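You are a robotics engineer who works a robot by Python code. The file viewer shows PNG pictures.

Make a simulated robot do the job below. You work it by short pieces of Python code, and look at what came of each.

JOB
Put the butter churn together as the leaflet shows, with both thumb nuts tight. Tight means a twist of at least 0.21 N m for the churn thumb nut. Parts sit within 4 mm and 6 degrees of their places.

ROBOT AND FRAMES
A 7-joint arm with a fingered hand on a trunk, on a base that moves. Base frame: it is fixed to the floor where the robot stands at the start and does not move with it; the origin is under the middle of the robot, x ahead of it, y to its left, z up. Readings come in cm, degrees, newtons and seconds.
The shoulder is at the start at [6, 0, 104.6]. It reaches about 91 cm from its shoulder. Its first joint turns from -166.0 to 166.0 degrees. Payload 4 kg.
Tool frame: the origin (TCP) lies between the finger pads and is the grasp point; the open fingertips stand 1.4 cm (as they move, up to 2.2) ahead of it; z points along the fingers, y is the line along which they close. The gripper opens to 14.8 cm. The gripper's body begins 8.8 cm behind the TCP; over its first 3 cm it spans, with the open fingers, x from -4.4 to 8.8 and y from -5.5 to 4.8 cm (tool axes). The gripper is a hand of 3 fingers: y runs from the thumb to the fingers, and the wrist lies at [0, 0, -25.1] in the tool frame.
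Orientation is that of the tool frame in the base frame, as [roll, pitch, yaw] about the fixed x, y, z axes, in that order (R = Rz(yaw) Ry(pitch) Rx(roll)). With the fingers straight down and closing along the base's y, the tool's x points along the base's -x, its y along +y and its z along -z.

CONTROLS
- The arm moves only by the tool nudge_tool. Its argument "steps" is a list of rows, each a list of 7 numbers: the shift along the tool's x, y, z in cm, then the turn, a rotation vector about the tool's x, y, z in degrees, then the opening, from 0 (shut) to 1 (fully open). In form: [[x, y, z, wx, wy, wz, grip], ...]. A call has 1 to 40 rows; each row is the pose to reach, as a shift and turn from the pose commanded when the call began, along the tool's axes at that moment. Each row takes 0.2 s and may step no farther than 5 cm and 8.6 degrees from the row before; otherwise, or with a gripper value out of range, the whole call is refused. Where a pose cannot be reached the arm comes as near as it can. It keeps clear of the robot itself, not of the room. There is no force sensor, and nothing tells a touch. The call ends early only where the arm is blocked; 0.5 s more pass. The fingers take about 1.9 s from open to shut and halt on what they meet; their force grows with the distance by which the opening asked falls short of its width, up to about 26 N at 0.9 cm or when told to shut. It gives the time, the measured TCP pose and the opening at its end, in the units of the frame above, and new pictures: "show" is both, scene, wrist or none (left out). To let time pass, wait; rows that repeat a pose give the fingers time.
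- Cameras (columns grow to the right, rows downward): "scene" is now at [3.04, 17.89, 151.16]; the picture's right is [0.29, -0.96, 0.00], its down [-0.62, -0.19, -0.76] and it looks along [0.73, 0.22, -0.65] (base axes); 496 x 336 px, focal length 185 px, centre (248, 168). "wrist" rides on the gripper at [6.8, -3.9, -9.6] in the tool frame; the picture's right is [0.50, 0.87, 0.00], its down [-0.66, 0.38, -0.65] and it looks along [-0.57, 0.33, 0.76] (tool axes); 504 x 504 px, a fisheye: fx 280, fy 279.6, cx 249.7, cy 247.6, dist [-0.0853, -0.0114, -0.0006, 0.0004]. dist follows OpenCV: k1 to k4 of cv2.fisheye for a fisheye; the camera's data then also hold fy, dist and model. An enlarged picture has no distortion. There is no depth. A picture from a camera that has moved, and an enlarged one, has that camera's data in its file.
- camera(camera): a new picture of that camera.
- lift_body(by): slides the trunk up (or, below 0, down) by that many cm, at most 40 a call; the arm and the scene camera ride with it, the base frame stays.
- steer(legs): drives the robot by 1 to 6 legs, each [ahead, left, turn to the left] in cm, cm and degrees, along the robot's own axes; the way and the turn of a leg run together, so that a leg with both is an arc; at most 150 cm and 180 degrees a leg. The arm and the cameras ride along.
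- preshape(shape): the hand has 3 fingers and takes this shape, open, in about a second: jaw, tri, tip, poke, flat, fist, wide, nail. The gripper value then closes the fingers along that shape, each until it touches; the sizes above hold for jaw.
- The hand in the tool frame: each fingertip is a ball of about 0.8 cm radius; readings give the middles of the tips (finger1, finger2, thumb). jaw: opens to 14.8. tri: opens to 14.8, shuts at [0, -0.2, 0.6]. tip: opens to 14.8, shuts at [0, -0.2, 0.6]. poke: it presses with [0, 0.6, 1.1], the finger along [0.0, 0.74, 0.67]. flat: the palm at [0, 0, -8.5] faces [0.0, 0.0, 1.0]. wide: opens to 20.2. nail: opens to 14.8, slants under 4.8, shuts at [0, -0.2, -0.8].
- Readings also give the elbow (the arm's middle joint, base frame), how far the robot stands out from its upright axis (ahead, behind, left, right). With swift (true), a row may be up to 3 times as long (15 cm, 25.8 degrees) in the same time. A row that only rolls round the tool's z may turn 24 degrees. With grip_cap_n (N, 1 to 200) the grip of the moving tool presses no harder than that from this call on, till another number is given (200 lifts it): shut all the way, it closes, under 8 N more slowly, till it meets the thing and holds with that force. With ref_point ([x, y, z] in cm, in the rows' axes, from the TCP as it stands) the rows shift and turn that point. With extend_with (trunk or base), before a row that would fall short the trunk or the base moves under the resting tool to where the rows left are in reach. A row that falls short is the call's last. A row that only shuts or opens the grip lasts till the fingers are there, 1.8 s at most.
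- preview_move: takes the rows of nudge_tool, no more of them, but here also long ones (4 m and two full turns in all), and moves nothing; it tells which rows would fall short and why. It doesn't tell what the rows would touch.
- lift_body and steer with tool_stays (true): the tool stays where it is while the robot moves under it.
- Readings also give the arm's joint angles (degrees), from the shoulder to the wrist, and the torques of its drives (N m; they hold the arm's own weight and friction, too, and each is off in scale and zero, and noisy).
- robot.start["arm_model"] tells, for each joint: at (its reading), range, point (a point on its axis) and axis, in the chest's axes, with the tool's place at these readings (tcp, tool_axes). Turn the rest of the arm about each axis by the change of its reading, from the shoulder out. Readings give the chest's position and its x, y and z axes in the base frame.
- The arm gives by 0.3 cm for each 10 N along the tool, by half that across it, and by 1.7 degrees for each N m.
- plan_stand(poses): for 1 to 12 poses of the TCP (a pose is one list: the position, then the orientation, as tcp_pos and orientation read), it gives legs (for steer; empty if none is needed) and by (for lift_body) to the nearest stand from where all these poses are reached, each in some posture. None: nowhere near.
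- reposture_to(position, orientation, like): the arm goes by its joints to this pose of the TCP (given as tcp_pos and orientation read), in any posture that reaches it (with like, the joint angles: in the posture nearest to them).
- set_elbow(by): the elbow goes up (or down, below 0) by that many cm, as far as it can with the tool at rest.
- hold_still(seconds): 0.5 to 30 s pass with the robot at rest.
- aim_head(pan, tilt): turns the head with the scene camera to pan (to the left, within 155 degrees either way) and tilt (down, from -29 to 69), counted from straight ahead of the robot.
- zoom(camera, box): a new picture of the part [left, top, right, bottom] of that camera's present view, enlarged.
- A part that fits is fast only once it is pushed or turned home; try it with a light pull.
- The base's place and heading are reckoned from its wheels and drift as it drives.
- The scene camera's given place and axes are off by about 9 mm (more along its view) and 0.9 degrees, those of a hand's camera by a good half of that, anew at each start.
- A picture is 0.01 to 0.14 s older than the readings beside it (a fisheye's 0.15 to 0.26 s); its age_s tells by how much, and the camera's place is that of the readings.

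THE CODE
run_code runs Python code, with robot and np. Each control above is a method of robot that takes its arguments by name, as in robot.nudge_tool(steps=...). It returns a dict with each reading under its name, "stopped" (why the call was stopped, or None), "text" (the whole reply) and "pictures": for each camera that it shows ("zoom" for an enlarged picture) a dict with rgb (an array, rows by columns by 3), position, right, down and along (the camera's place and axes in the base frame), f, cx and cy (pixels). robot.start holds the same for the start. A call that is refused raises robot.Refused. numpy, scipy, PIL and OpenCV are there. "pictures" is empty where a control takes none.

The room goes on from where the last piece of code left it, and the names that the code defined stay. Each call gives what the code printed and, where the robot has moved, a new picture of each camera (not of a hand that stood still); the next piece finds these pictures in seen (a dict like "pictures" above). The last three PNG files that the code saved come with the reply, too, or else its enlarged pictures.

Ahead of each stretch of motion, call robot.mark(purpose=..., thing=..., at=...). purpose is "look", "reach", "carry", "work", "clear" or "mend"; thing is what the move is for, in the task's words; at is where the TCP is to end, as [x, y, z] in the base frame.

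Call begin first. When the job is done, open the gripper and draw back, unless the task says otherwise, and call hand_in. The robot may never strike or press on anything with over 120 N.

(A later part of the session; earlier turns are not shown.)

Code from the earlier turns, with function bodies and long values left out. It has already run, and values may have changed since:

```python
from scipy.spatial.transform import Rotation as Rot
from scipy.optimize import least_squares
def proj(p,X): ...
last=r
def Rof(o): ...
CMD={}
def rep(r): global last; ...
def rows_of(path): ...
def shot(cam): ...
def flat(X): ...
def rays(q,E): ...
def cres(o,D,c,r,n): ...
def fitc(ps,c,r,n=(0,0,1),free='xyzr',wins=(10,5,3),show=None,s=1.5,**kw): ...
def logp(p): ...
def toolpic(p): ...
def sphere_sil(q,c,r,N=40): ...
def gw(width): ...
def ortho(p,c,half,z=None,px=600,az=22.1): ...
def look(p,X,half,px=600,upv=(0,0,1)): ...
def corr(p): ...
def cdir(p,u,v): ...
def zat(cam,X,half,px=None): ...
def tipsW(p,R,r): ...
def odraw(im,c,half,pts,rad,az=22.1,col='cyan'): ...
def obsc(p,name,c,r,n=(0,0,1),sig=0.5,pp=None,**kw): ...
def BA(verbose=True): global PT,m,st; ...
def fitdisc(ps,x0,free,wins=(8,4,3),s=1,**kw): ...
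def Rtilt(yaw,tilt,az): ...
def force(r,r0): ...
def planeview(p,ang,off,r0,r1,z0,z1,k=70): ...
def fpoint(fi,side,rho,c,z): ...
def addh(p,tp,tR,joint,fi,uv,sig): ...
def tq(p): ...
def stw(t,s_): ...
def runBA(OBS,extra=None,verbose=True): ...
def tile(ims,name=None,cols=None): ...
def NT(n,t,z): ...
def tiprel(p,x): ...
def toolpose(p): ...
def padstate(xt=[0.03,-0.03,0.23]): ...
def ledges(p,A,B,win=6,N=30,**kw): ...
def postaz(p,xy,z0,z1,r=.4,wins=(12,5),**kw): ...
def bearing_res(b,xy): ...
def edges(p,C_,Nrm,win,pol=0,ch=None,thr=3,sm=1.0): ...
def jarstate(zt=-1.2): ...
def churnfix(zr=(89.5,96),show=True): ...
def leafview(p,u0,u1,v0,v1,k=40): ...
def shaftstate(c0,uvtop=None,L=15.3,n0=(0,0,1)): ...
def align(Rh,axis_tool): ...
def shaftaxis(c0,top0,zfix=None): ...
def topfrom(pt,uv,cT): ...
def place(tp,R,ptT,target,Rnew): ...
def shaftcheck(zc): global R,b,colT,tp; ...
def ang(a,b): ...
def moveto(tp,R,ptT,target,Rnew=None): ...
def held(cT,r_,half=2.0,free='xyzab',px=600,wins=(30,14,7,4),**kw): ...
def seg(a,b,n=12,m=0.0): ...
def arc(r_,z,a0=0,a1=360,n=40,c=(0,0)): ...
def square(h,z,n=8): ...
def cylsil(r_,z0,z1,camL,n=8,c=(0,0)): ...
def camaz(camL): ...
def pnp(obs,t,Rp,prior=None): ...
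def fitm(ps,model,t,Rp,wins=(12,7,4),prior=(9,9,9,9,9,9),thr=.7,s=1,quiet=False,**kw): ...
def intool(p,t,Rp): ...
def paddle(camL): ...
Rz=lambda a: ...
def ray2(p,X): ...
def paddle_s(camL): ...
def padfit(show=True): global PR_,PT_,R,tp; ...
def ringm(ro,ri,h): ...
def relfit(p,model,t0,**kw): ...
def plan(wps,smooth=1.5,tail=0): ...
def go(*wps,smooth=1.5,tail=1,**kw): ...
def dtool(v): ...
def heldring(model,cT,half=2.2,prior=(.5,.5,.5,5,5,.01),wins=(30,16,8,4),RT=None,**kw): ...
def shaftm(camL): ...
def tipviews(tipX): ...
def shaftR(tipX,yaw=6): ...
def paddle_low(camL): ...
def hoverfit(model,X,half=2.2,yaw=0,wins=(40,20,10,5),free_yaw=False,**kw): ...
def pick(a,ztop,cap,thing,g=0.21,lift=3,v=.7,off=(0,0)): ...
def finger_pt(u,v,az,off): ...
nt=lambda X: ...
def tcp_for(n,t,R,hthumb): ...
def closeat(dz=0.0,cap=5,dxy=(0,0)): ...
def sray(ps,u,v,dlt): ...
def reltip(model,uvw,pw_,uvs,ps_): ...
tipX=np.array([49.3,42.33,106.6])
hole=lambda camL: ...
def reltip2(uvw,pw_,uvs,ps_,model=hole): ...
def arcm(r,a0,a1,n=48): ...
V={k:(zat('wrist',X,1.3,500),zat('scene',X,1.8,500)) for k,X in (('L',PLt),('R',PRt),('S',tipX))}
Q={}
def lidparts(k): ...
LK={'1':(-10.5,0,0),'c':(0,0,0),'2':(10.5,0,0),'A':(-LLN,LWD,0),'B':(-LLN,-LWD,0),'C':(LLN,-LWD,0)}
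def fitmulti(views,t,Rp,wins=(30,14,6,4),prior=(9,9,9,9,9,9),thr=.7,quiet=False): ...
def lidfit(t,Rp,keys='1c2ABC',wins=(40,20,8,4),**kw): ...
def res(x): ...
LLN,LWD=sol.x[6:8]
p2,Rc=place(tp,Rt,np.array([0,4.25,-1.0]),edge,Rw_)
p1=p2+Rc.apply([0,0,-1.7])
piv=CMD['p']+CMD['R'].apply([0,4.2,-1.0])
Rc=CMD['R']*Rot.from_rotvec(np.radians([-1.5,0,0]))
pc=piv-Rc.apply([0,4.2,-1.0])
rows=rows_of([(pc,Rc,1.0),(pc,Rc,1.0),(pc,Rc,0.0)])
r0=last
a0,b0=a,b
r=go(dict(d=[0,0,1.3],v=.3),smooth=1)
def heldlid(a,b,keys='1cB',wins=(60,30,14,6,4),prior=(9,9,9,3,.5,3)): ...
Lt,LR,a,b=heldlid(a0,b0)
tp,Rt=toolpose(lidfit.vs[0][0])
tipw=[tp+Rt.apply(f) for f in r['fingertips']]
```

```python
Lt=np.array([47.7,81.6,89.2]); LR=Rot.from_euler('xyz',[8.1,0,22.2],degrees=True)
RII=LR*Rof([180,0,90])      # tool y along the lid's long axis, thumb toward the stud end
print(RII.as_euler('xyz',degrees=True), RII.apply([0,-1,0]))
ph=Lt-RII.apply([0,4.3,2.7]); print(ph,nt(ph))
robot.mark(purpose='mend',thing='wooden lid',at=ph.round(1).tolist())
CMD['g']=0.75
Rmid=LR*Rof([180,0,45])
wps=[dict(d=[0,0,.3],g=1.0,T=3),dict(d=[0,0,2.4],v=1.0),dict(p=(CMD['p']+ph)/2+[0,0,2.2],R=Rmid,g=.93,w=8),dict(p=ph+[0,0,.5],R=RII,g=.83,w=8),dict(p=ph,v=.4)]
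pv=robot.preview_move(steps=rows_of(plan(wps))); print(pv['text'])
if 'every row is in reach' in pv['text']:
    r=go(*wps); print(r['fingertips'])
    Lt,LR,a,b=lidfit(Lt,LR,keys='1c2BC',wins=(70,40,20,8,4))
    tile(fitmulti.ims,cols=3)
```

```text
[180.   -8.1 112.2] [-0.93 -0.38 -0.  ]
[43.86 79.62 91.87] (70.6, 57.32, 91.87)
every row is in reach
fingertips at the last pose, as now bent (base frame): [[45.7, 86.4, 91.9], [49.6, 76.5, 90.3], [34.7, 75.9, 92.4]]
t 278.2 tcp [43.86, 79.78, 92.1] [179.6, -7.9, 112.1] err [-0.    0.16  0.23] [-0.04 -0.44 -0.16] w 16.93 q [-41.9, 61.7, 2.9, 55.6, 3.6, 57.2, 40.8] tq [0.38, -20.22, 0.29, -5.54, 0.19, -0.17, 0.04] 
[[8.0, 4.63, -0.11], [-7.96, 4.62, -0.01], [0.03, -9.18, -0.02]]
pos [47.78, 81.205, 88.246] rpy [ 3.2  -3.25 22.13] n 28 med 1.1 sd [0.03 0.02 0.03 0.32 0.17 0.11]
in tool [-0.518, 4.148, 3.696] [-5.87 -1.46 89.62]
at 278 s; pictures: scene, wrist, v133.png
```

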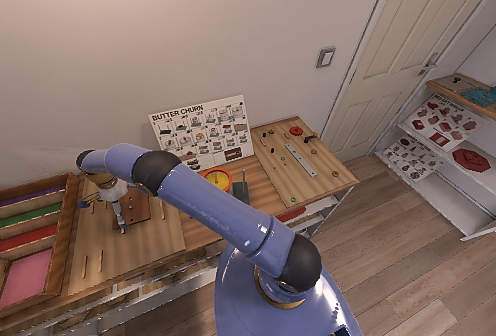

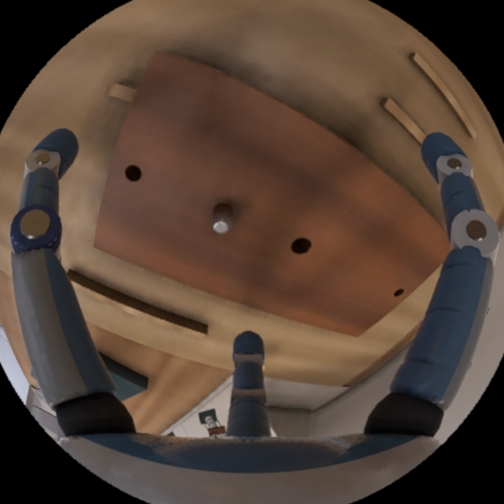

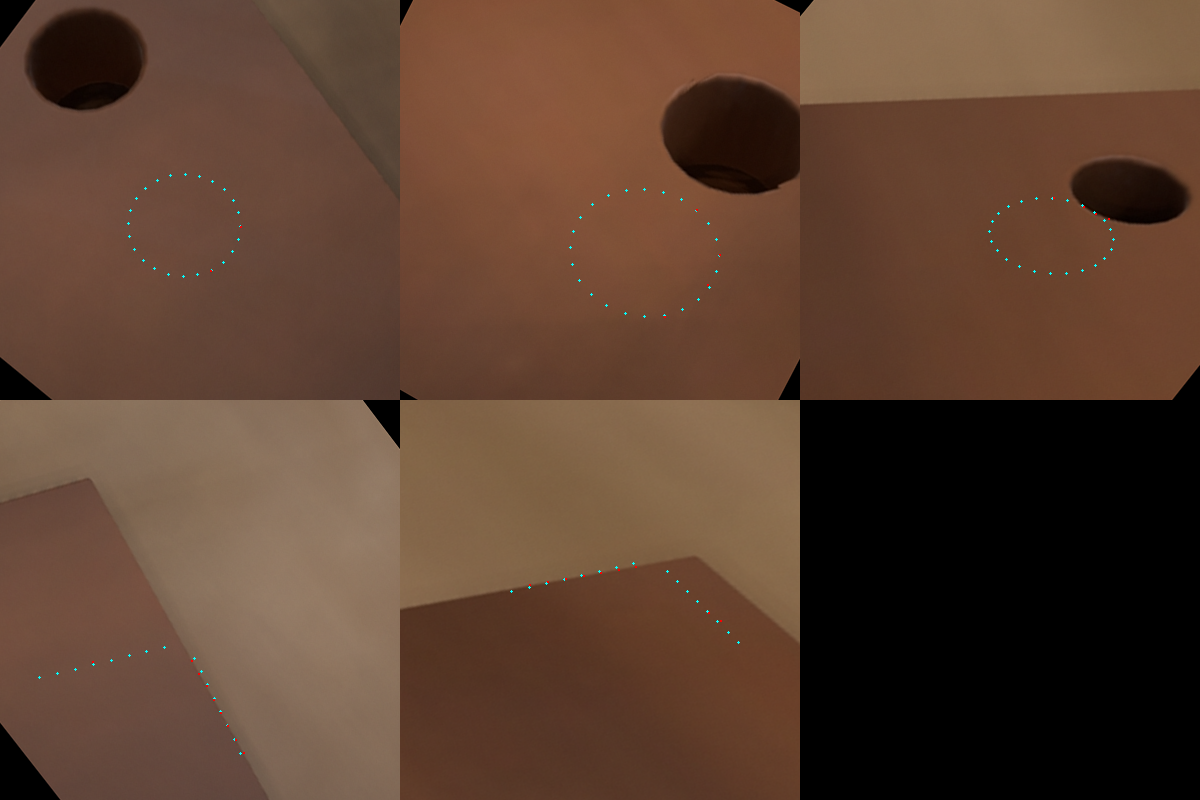

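```python
def lidinit(uvs,Lt,LR,p=None):
    q=corr(p or shot('wrist'))
    def res(x):
        R_=Rot.from_rotvec(np.radians(x[3:6]))*LR; return np.concatenate([proj(q,(Lt+x[:3]+R_.apply(LK[k]))[None])[0]-uvs[k] for k in uvs])
    sol=least_squares(res,np.zeros(6)); print('res',np.abs(res(sol.x)).max()); return Lt+sol.x[:3],Rot.from_rotvec(np.radians(sol.x[3:6]))*LR
Lt,LR=lidinit({'1':(133,173),'c':(301,245),'2':(399,292),'A':(156,52),'B':(94,245),'C':(361,337)},Lt,LR)
Lt,LR,a,b=lidfit(Lt,LR,keys='1c2ABC',wins=(20,8,4)); print(nt(Lt))
tile(fitmulti.ims+[zat('scene',Lt+NT(-12,0,-1),6,400),zat('wrist',Lt+NT(-12.5,1,-1),3,400)],cols=4)
```

```text
res 2.031752919391522
pos [48.397, 80.368, 88.952] rpy [ 7.1  -0.21 23.68] n 115 med 0.6 sd [0.01 0.01 0.01 0.08 0.05 0.04]
in tool [-1.419, 4.409, 2.861] [-0.28 -0.93 88.46]
(75.08, 56.3, 88.95)
at 278 s; pictures: v134.png
```

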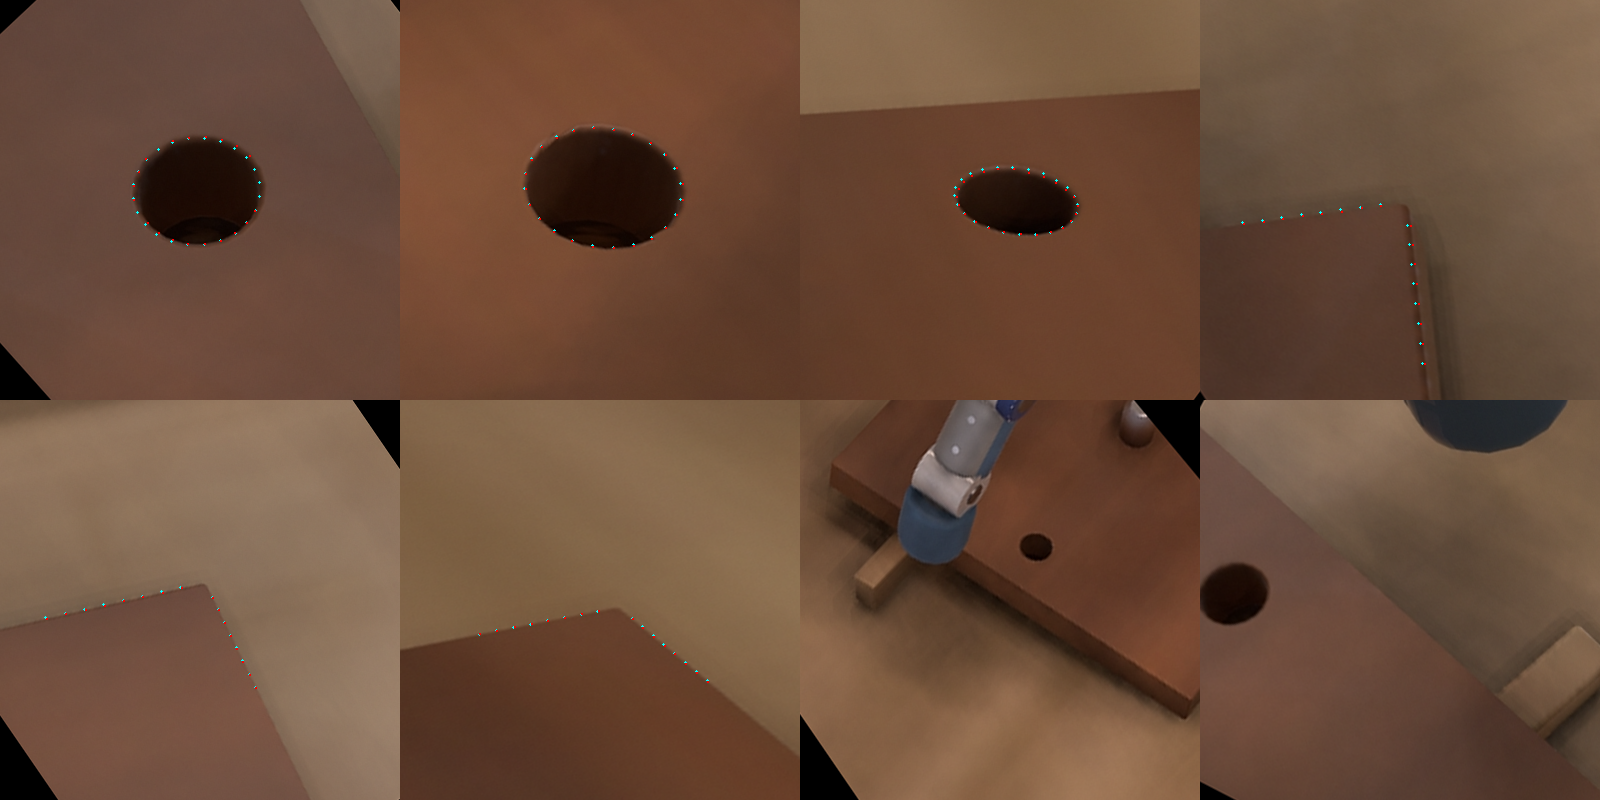

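```python
tp,Rt=toolpose(lidfit.vs[0][0]); r0=last
Rw_=LR*Rot.from_rotvec(np.radians([-1.3,-1.0,0]))*Rof([180,0,90])
edge=Lt+LR.apply([0,-LWD,0]); eT=np.array([-6.6,4.25,-0.24])
for nm,X in (('left edge',[0,LWD,0]),('end',[-LLN,0,0])): print(nm,Rw_.inv().apply(Lt+LR.apply(X)-edge)+eT)
p2,Rc=place(tp,Rt,eT,edge,Rw_); p1=p2+Rc.apply([0,0,-1.9])
robot.mark(purpose='mend',thing='wooden lid',at=p2.round(1).tolist())
r=go(dict(p=p1,R=Rc,v=.6),dict(p=p2,v=.5),smooth=1)
print(force(r,r0),r['fingertips'])
Lt,LR,a,b=lidfit(Lt,LR,keys='1c2ABC',wins=(30,14,6,4))
def lidedges(a,b): print('right',a+b.apply([0,-LWD,0]),'left',a+b.apply([0,LWD,0]),'end',a+b.apply([-LLN,0,0]))
lidedges(a,b)
def tippics():
    tp,Rt=toolpose(lidfit.vs[0][0]); tipw=[tp+Rt.apply(f) for f in last['fingertips']]
    return [zat('wrist',tipw[0],2.2,400),zat('wrist',tipw[1],2.2,400),zat('wrist',tipw[2],2.2,400),zat('scene',tipw[1],2.5,400),zat('scene',tipw[2],2.5,400)]
tile(fitmulti.ims[:3]+tippics(),cols=4)
```

```text
left edge [ 6.58  4.25 -0.54]
end [-0.01 -7.76 -0.6 ]
t 280.3 tcp [44.4, 78.75, 88.47] [179.1, -6.0, 113.7] err [-0.04  0.05  0.07] [ 0.03 -0.11 -0.05] w 16.92 q [-42.2, 64.2, 2.2, 57.0, 2.4, 54.0, 39.7] tq [-0.03, -20.53, 0.22, -5.44, 0.1, -0.12, 0.01] 
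[-0.02  0.32 -0.35] [[8.05, 4.53, 0.01], [-7.96, 4.62, -0.01], [0.03, -9.18, -0.02]]
pos [48.343, 80.472, 88.914] rpy [ 7.07 -0.03 23.81] n 109 med 0.52 sd [0.01 0.01 0.01 0.08 0.05 0.04]
in tool [0.114, 4.354, -0.465] [ 1.53  0.19 89.83]
right [-6.48  4.37 -0.34] left [ 6.7   4.34 -0.59] end [ 0.08 -7.66 -0.64]
at 280 s; pictures: scene, wrist, v135.png
```

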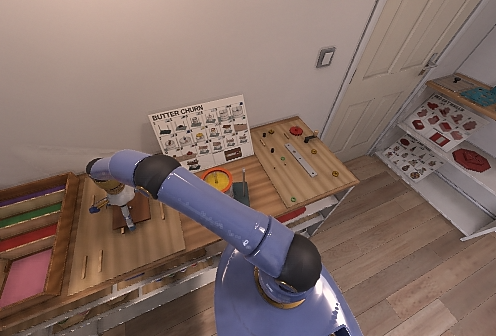

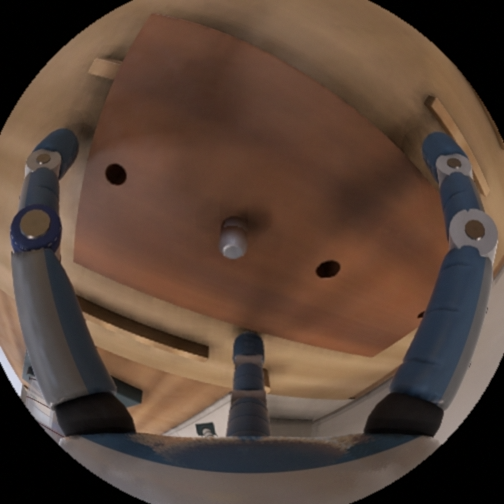

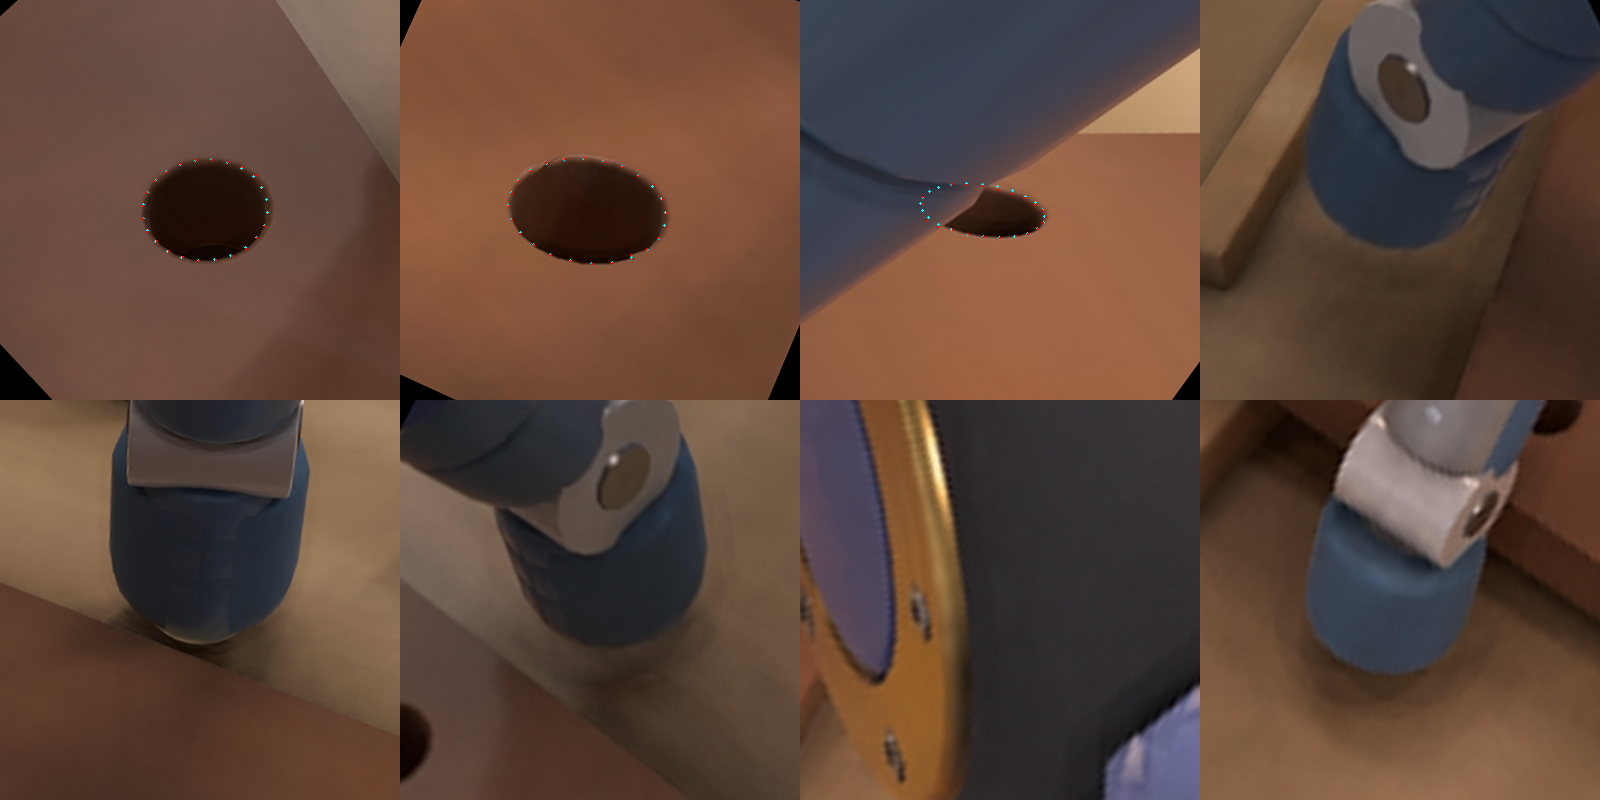

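```python
r0=last
r=closeat(-0.17,20,(0.1,0.0))
print(force(r,r0))
Lt,LR,a,b=lidfit(Lt,LR,keys='1cABC',wins=(40,20,8,4)); lidedges(a,b)
tile(fitmulti.ims[:3]+tippics(),cols=4)
```

```text
t 281.8 tcp [44.45, 78.82, 88.77] [178.9, -6.0, 113.7] err [0.04 0.05 0.19] [ 0.11 -0.3  -0.07] w 14.49 q [-42.2, 64.3, 2.2, 56.5, 2.3, 54.5, 39.7] tq [0.41, -19.47, -0.44, -5.35, -0.08, -0.36, 0.05] 
tips [[7.29, 4.03, 0.47], [-7.24, 3.96, 0.43], [0.02, -8.19, 0.53]]
[-1.29 -0.66  1.98]
pos [48.454, 80.357, 89.116] rpy [ 6.88 -0.26 23.8 ] n 85 med 0.53 sd [0.01 0.01 0.01 0.09 0.05 0.05]
in tool [-0.054, 4.315, -0.363] [ 1.49  0.08 89.91]
right [-6.64  4.32 -0.25] left [ 6.54  4.31 -0.48] end [-0.07 -7.7  -0.55]
at 282 s; pictures: scene, wrist, v136.png
```

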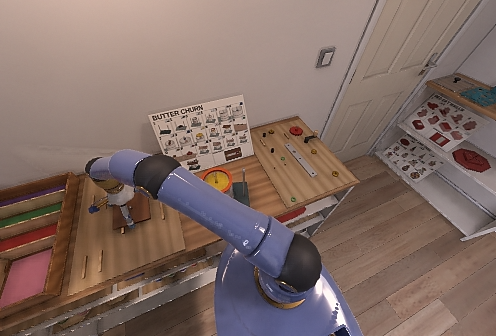

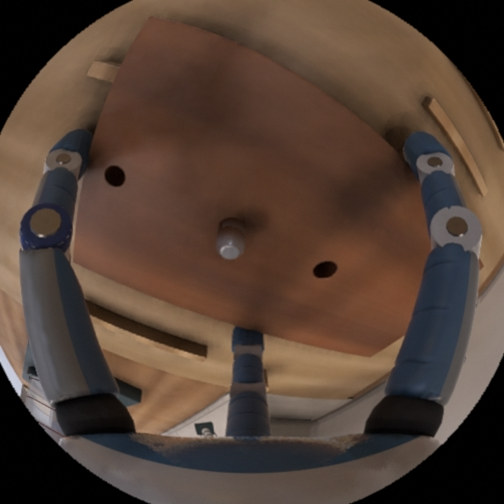

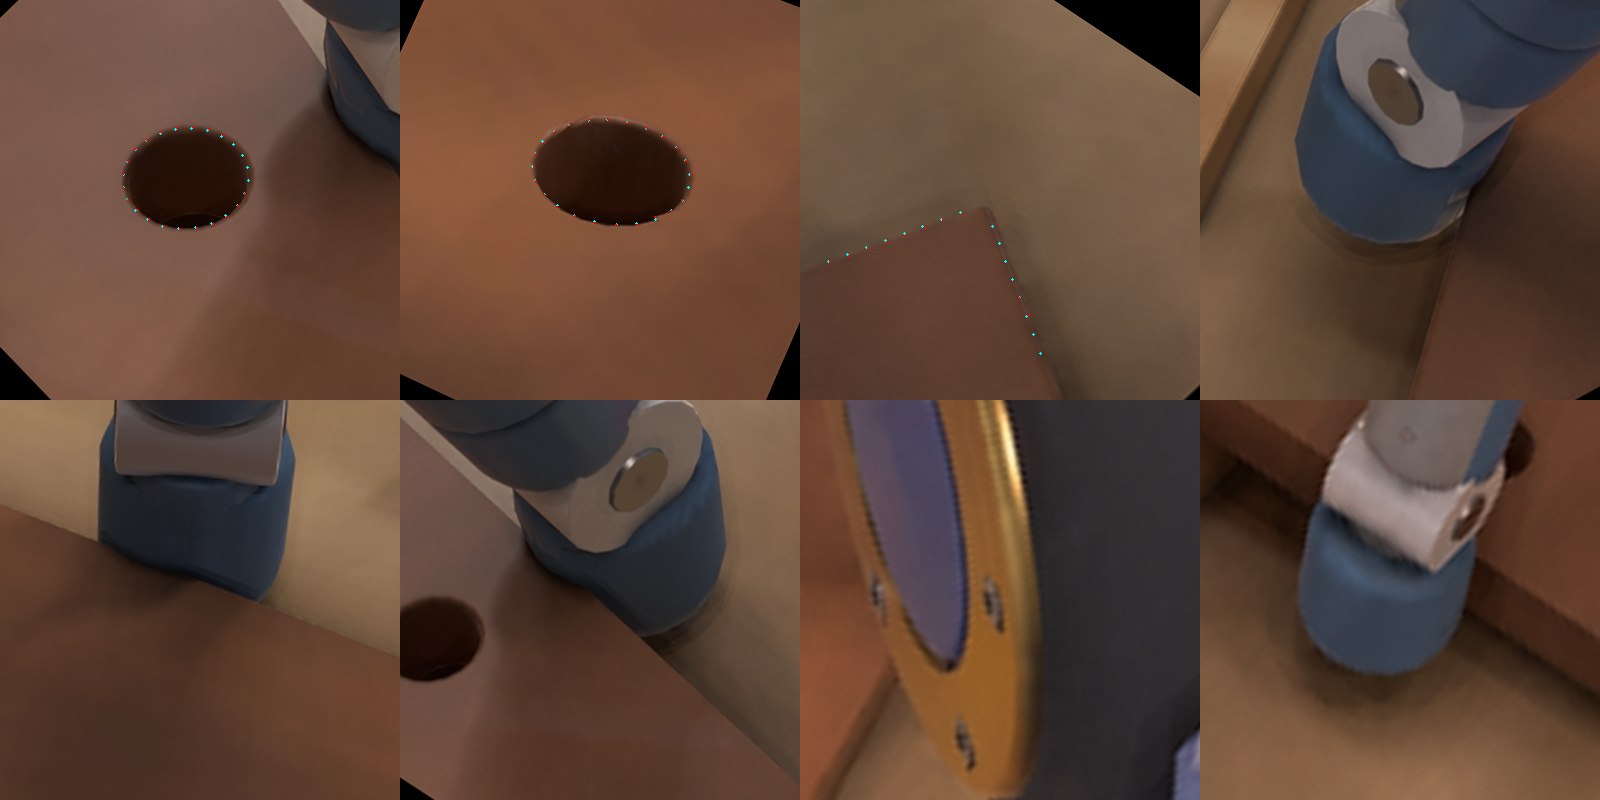

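```python
r0=last; a0,b0=a,b
robot.mark(purpose='carry',thing='wooden lid',at=[49.8,38.2,104.0])
r=go(dict(d=[0,0,.4],v=.12),dict(d=[0,0,.8],v=.27),smooth=1)
print(force(r,r0),r['fingertips'])
tpn=np.array(last['tcp_pos']); Rn_=Rof(last['orientation'])
Lt,LR,a,b=lidfit(tpn+Rn_.apply(a0),Rn_*b0,keys='1cABC',wins=(60,30,14,6,4)); lidedges(a,b)
tile(fitmulti.ims[:3]+tippics(),cols=4)
```

```text
t 284.1 tcp [44.39, 78.83, 89.91] [179.0, -6.0, 113.7] err [-0.02  0.06  0.13] [ 0.07 -0.2  -0.06] w 14.43 q [-42.3, 63.2, 2.1, 56.4, 2.3, 55.8, 39.9] tq [0.11, -21.9, 0.26, -6.61, 0.07, -0.16, -0.02] 
[ 1.06  0.69 -4.64] [[7.09, 4.01, 0.57], [-7.24, 3.96, 0.43], [0.0, -7.99, 0.58]]
pos [48.931, 80.413, 90.151] rpy [ 7.46 -0.05 23.51] n 83 med 0.44 sd [0.01 0.01 0.01 0.1  0.05 0.05]
in tool [-0.103, 4.695, -0.238] [ 1.99  0.56 90.12]
right [-6.69  4.68 -0.05] left [ 6.48  4.71 -0.42] end [-0.08 -7.32 -0.43]
at 284 s; pictures: scene, wrist, v137.png
```

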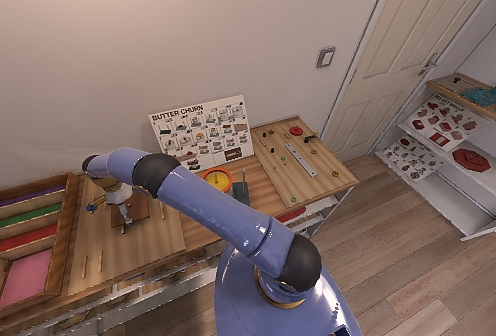

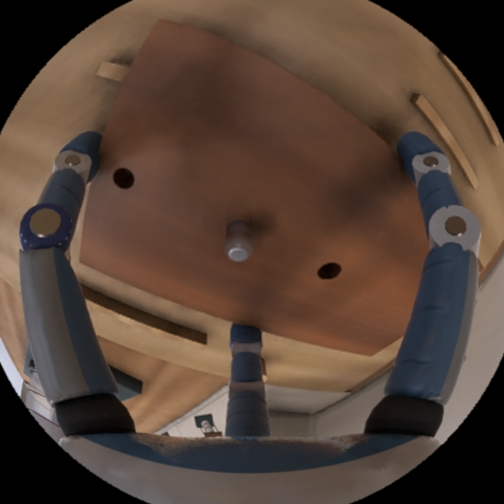

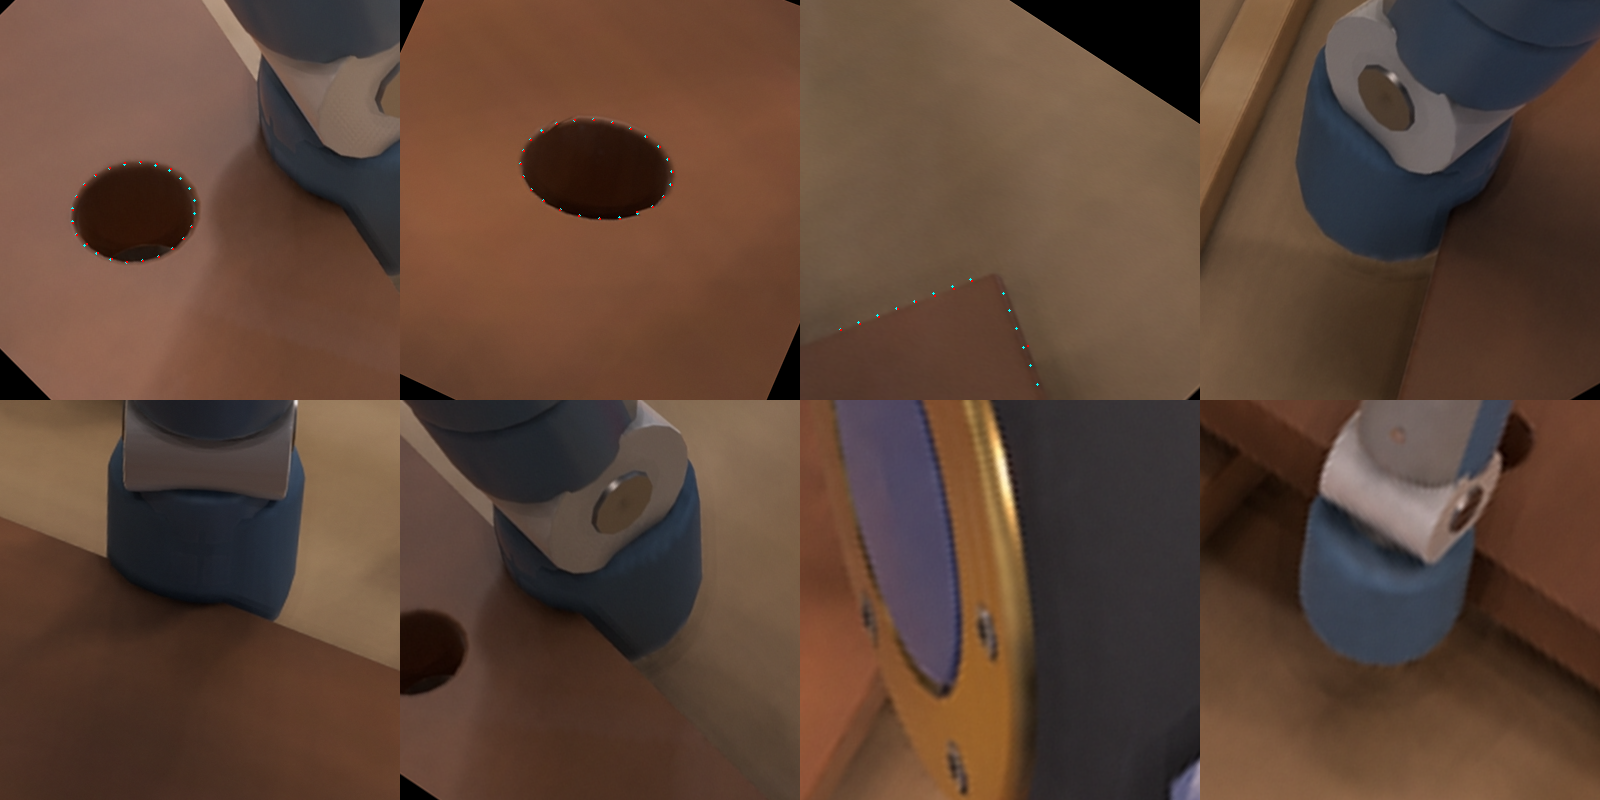

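```python
a0,b0=a,b
r=robot.hold_still(seconds=1.5); rep(r); print(r['fingertips'])
tpn=np.array(last['tcp_pos']); Rn_=Rof(last['orientation'])
Lt,LR,a,b=lidfit(tpn+Rn_.apply(a0),Rn_*b0,keys='1cABC',wins=(40,20,8,4)); lidedges(a,b)
tile(fitmulti.ims[:3]+tippics(),cols=4)
```

```text
t 285.6 tcp [44.39, 78.86, 89.88] [179.0, -6.0, 113.7] err [-0.02  0.09  0.1 ] [ 0.07 -0.2  -0.06] w 14.42 q [-42.3, 63.3, 2.1, 56.2, 2.3, 55.8, 39.9] tq [0.06, -21.71, 0.31, -6.6, 0.06, -0.22, -0.03] 
[[7.09, 4.01, 0.57], [-7.07, 4.01, 0.48], [0.0, -7.99, 0.58]]
pos [48.945, 80.481, 90.133] rpy [ 7.51 -0.09 23.63] n 92 med 0.41 sd [0.01 0.01 0.01 0.09 0.05 0.05]
in tool [-0.073, 4.725, -0.247] [ 2.01  0.62 89.99]
right [-6.66  4.72 -0.05] left [ 6.52  4.73 -0.44] end [-0.08 -7.29 -0.43]
at 286 s; pictures: scene, wrist, v138.png
```

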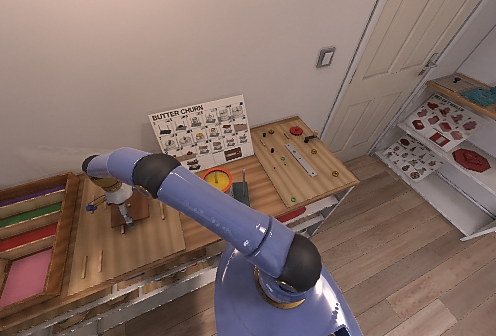

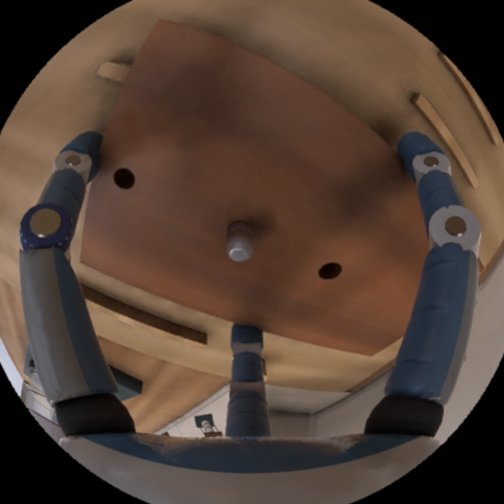

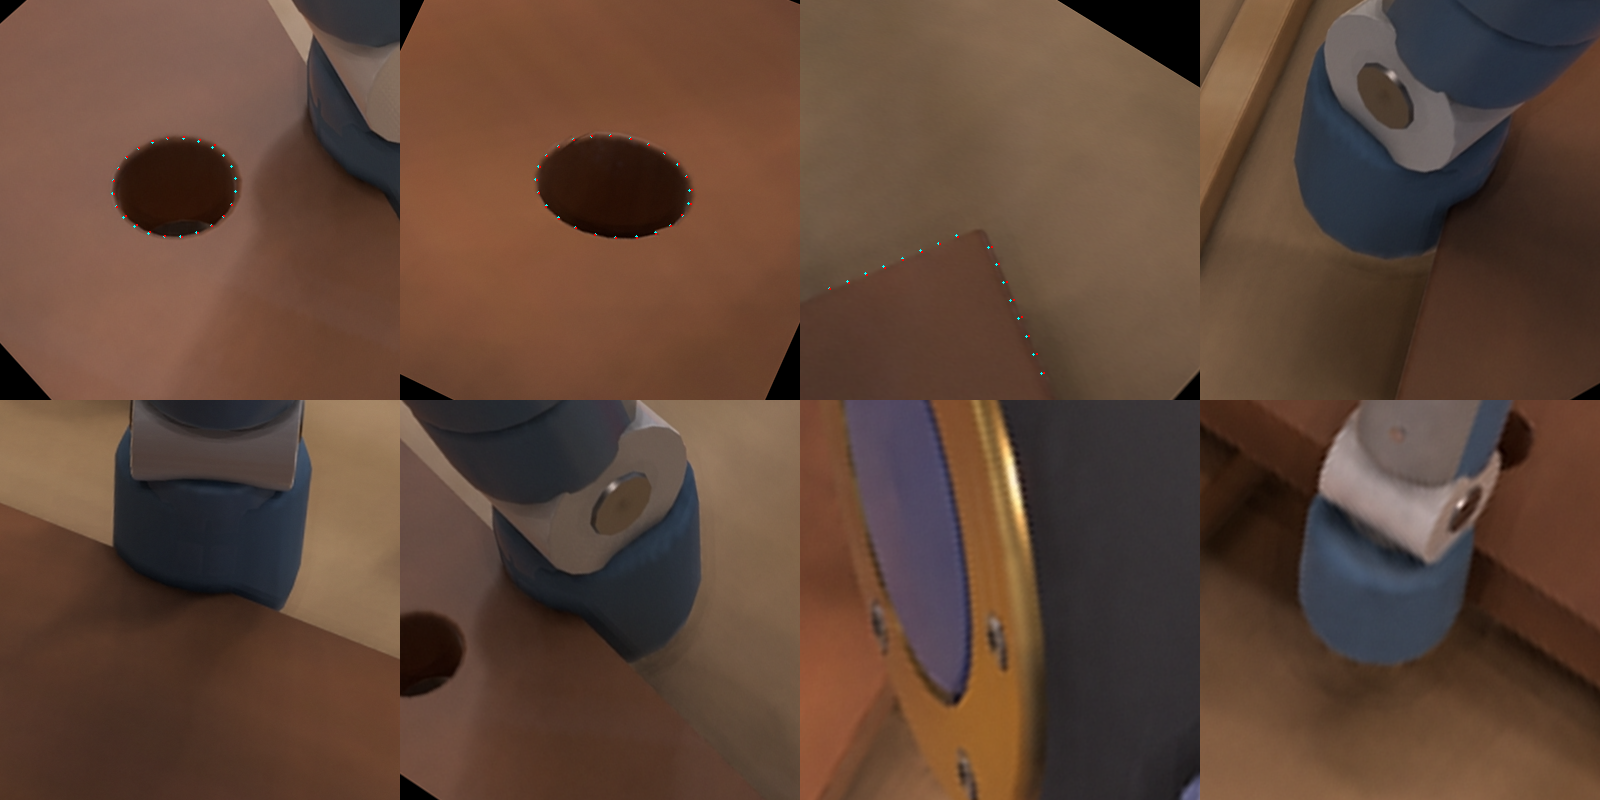

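```python
LA,LB=a,b
ps=zat('scene',tipX,1.8,500); 
def lidpose(c,yaw,a=None,b=None,tilt=(0,0)):
    a=LA if a is None else a; b=LB if b is None else b
    Rl=Rot.from_euler('xyz',[tilt[0],tilt[1],yaw],degrees=True); Rt=Rl*b.inv(); return dict(p=np.array(c,float)-Rt.apply(a),R=Rt)
MID=np.array([49.29,42.49])
wps=[lidpose([48.6,79.8,94],24.5,tilt=(5,0))|dict(v=1.5),lidpose([47.5,77,102],31)|dict(v=2.5,w=5),lidpose([47,68,112],52)|dict(v=2.8,w=5),lidpose([48.7,52,113.2],82)|dict(v=2.8,w=5),lidpose([*(MID+[.08,0]),112.6],96)|dict(v=2.2,w=4),lidpose([*(MID+[.08,0]),111.0],96)|dict(v=.5)]
pv=robot.preview_move(steps=rows_of(plan(wps,2.0))); print(pv['text'],len(plan(wps,2.0)))
tile([ps,V['S'][1]])
```

```text
every row is in reach
fingertips at the last pose, as now bent (base frame): [[42.3, 41.1, 109.9], [56.4, 42.6, 110.5], [50.6, 30.0, 110.0]] 28
at 286 s; pictures: scene, wrist, v139.png
```

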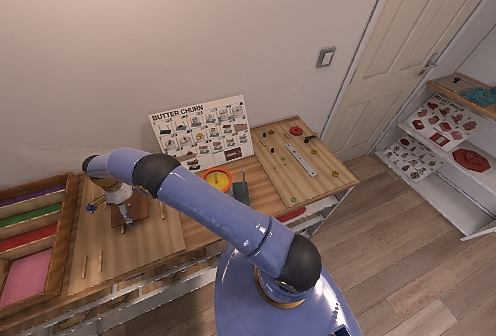

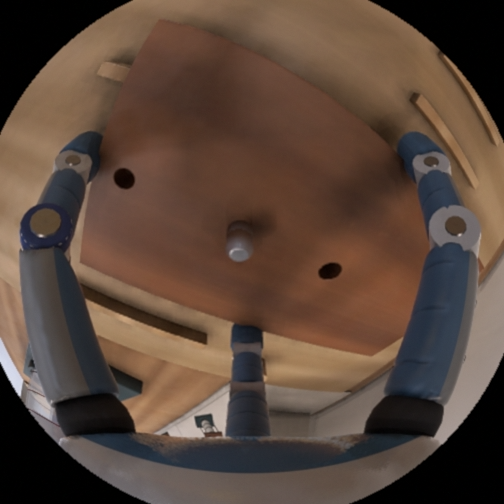

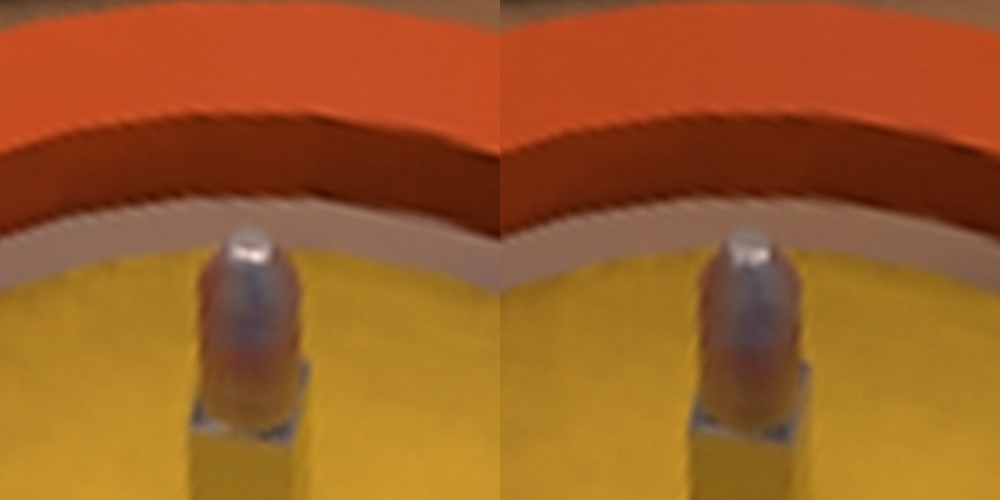

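```python
r=go(*wps,smooth=2.0); print(r['fingertips'])
tpn=np.array(last['tcp_pos']); Rn_=Rof(last['orientation'])
Lt,LR,a,b=lidfit(tpn+Rn_.apply(LA),Rn_*LB,keys='1cABC',wins=(50,25,10,4)); lidedges(a,b)
tile(fitmulti.ims+[zat('scene',Lt+[0,0,-5],17,800)],cols=3)
```

```text
t 291.9 tcp [49.67, 37.77, 110.69] [179.2, 2.0, -174.3] err [-0.13 -0.02  0.01] [-0.05 -0.34 -0.29] w 14.4 q [-8.8, 1.9, -1.1, 118.9, -0.1, 57.0, -66.3] tq [0.0, -9.02, 0.02, -6.38, 0.09, -0.08, 0.0] 
[[7.09, 4.01, 0.57], [-7.1, 4.07, 0.63], [0.0, -7.99, 0.58]]
pos [49.29, 42.549, 110.901] rpy [-0.13  0.91 95.87] n 91 med 0.61 sd [0.01 0.01 0.01 0.03 0.09 0.04]
in tool [-0.025, 4.779, -0.182] [ 2.78  0.22 89.8 ]
right [-6.61  4.8   0.04] left [ 6.56  4.76 -0.4 ] end [-0.07 -7.23 -0.52]
at 292 s; pictures: scene, wrist, v140.png
```

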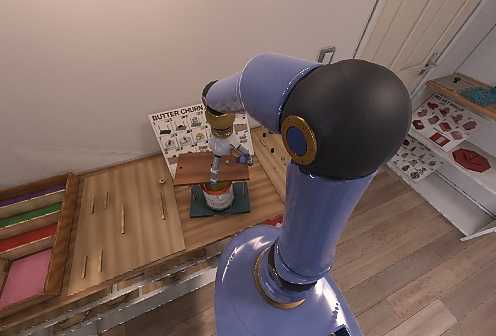

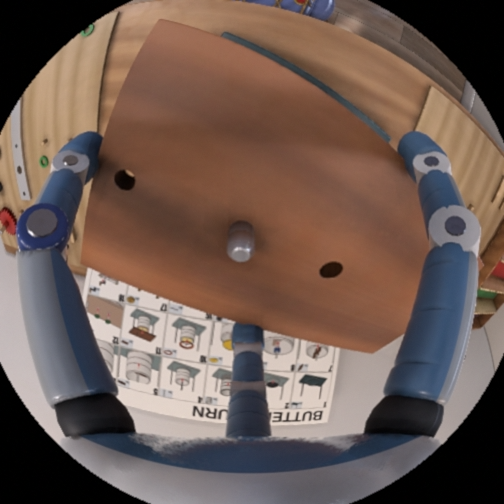

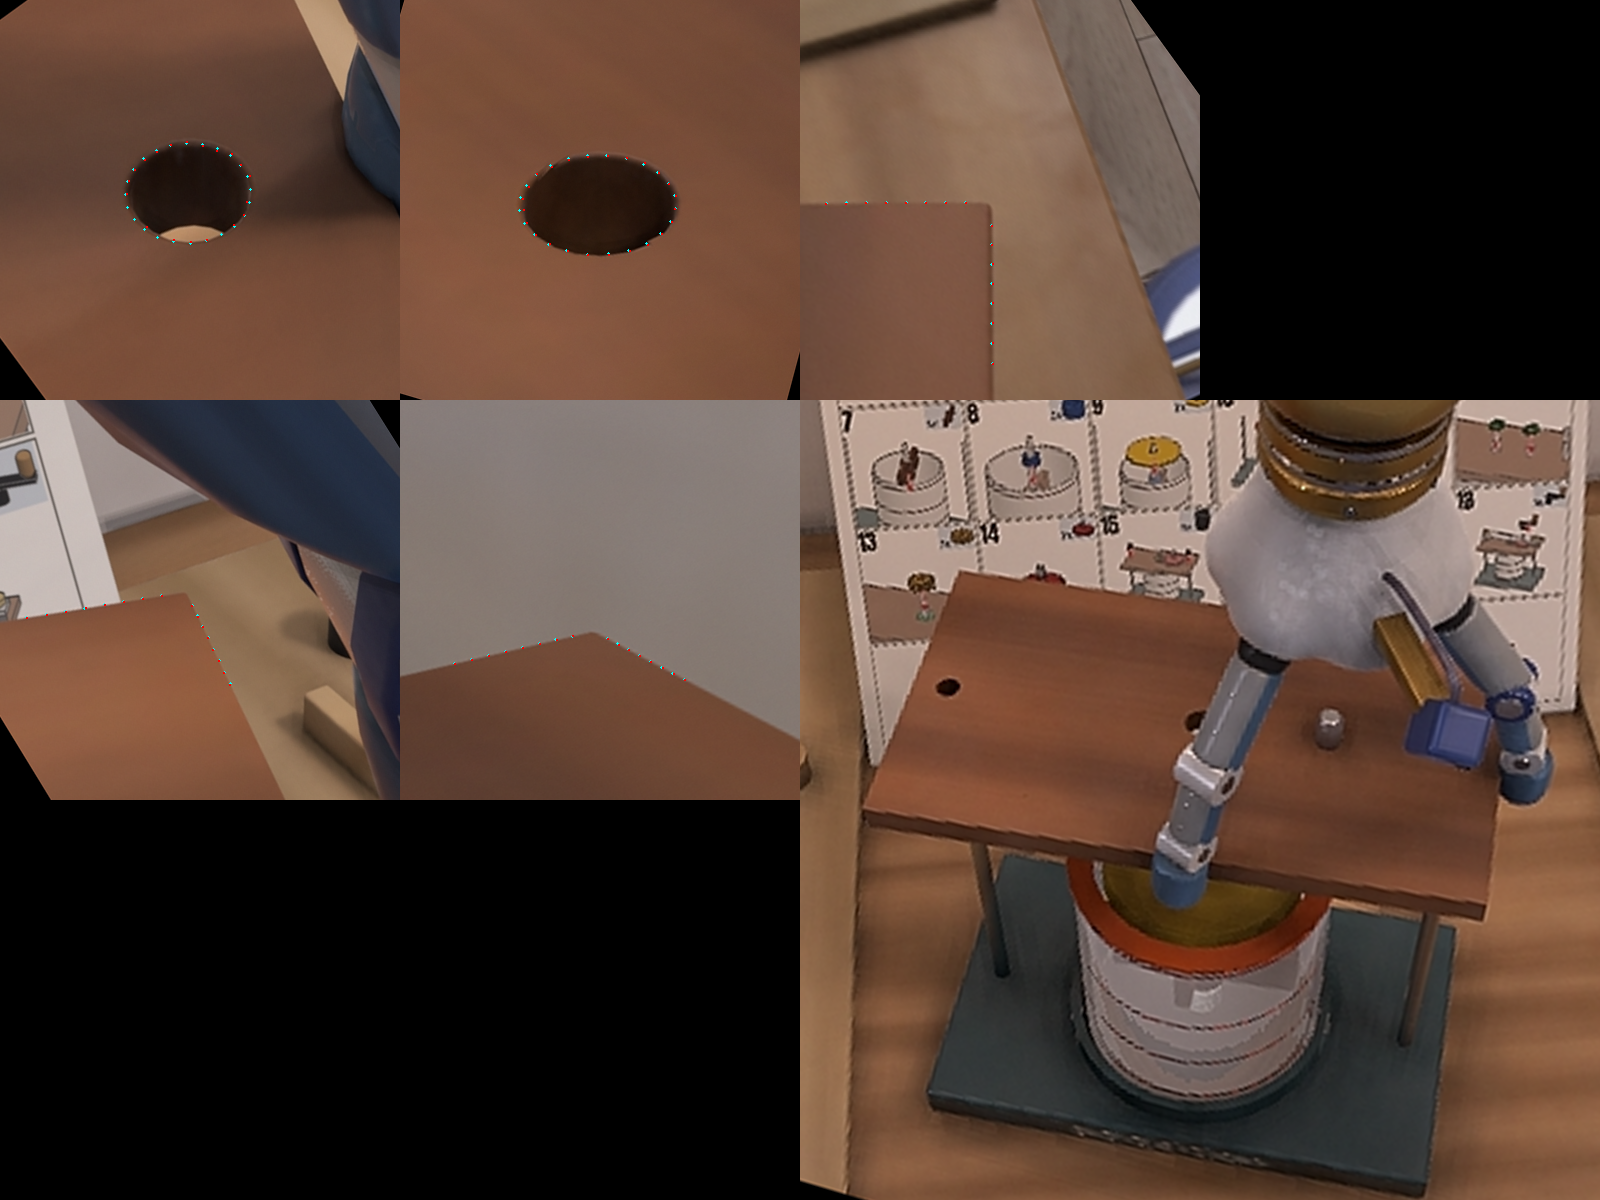

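```python
LA,LB=a,b; LtW,LRW=Lt,LR
LK['D']=(LLN,LWD,0)
def lidscene(t,Rp,wins=(20,10,5,3),prior=(9,9,9,3,3,3)):
    vs=[(zat('scene',t+Rp.apply(LK[k]),2.4,400),lidparts(k)) for k in '2ACD']
    for x0 in (-7,7):
        vs.append((zat('scene',t+Rp.apply([x0,LWD,0]),2.4,400),[seg((x0-1.8,LWD,0),(x0+1.8,LWD,0),14)]))
    vs.append((zat('scene',t+Rp.apply([7,-LWD,0]),2.4,400),[seg((5.2,-LWD,0),(8.8,-LWD,0),14)]))
    vs.append((zat('scene',t+Rp.apply([LLN,0,0]),2.4,400),[seg((LLN,-1.8,0),(LLN,1.8,0),14)]))
    lidscene.vs=vs
    return fitmulti(vs,t,Rp,wins=wins,prior=prior)
LtS,LRS=lidscene(Lt,LR)
for nm,t_,R_ in (('wrist',LtW,LRW),('scene',LtS,LRS)):
    print(nm,'L',t_+R_.apply([10.5,0,-1.2]),'R',t_+R_.apply([-10.5,0,-1.2]))
print('posts wrist',Q['L'],Q['R'],'scene (48.25,52.93,108.08) (50.45,32.04,108.08)')
print(corr(lidscene.vs[0][0])['position'],corr(V['L'][1])['position'])
tile(fitmulti.ims,cols=4)
```

```text
pos [49.321, 42.505, 110.87] rpy [-0.12  0.91 95.8 ] n 128 med 0.5 sd [0.04 0.02 0.06 0.17 0.1  0.11]
wrist L [ 48.22  52.97 109.53] R [ 50.37  32.09 109.87]
scene L [ 48.26  52.93 109.5 ] R [ 50.39  32.04 109.84]
posts wrist [ 48.19  52.93 108.18] [ 50.39  32.05 108.14] scene (48.25,52.93,108.08) (50.45,32.04,108.08)
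[ 10.12  30.57 159.82] [ 10.11  30.57 159.86]
at 292 s; pictures: v141.png
```

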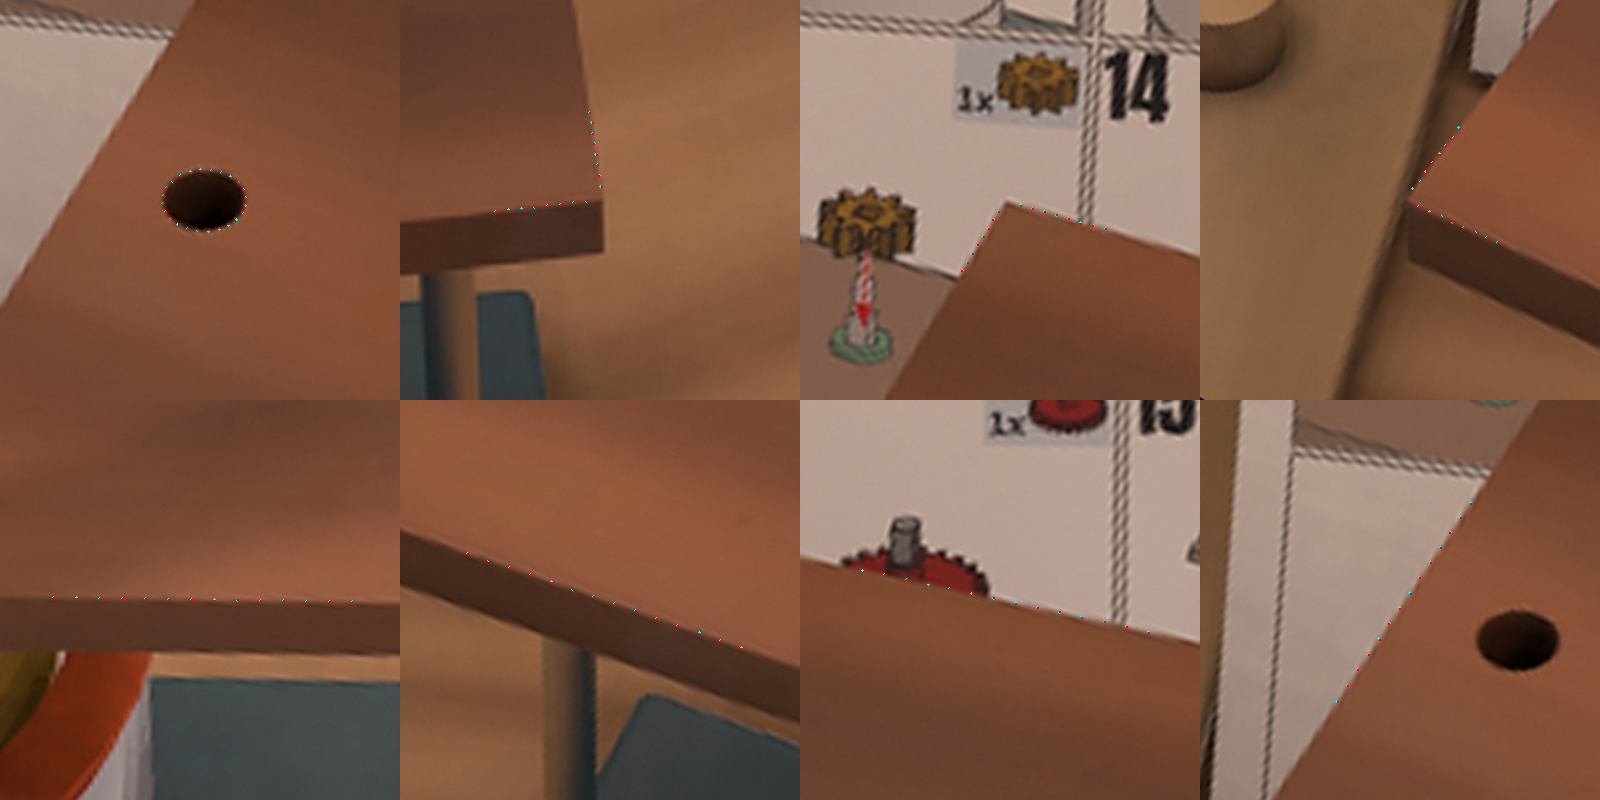

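```python
def lidmove(dc,drot=(0,0,0)):
    """shift the lid's centre by dc and turn it about its centre (world rotvec, deg)"""
    c=CMD['p']+CMD['R'].apply(LA); Rn=Rot.from_rotvec(np.radians(drot))*CMD['R']; return dict(p=c+np.array(dc)-Rn.apply(LA),R=Rn)
Rgoal=Rot.from_euler('xyz',[0,0.25,96.0],degrees=True); dr=(Rgoal*LRS.inv()).as_rotvec(degrees=True); print(dr)
r0=last
r=go(lidmove([0.0,-0.02,-1.2],dr)|dict(v=.4),smooth=1)
def lidboth(wk='1cABC'):
    global LA,LB,LtW,LRW,LtS,LRS
    tpn=np.array(last['tcp_pos']); Rn_=Rof(last['orientation'])
    LtW,LRW,LA,LB=lidfit(tpn+Rn_.apply(LA),Rn_*LB,keys=wk,wins=(50,25,10,4)); lidedges(LA,LB); iw=fitmulti.ims
    LtS,LRS=lidscene(LtW,LRW)
    for nm,t_,R_,PL_,PR_ in (('wrist',LtW,LRW,Q['L'],Q['R']),('scene',LtS,LRS,[48.25,52.93,108.08],[50.45,32.04,108.08])):
        print(nm,'L',t_+R_.apply([10.5,0,-1.2])-PL_,'R',t_+R_.apply([-10.5,0,-1.2])-PR_)
    return iw,fitmulti.ims
iw,isn=lidboth()
tile(iw[:2]+isn[:2])
```

```text
[0.65 0.19 0.19]
t 293.6 tcp [49.77, 37.84, 109.41] [178.4, 2.2, -173.8] err [-0.04  0.07 -0.01] [ 0.12 -0.64  0.04] w 14.37 q [-8.5, 2.7, -1.3, 120.5, 0.9, 54.1, -67.8] tq [0.06, -9.03, -0.02, -6.22, 0.11, -0.06, 0.0] 
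pos [49.267, 42.636, 109.724] rpy [-0.28 -0.35 96.47] n 91 med 0.41 sd [0.01 0.01 0.01 0.04 0.09 0.04]
in tool [-0.03, 4.777, -0.182] [ 2.57  0.45 89.8 ]
right [-6.62  4.8   0.04] left [ 6.56  4.76 -0.4 ] end [-0.07 -7.23 -0.46]
pos [49.318, 42.577, 109.644] rpy [-0.25  0.07 96.31] n 127 med 0.49 sd [0.04 0.02 0.05 0.18 0.11 0.11]
wrist L [-0.1   0.14  0.41] R [0.07 0.16 0.32]
scene L [-0.08  0.08  0.35] R [0.03 0.1  0.38]
at 294 s; pictures: scene, wrist, v142.png
```

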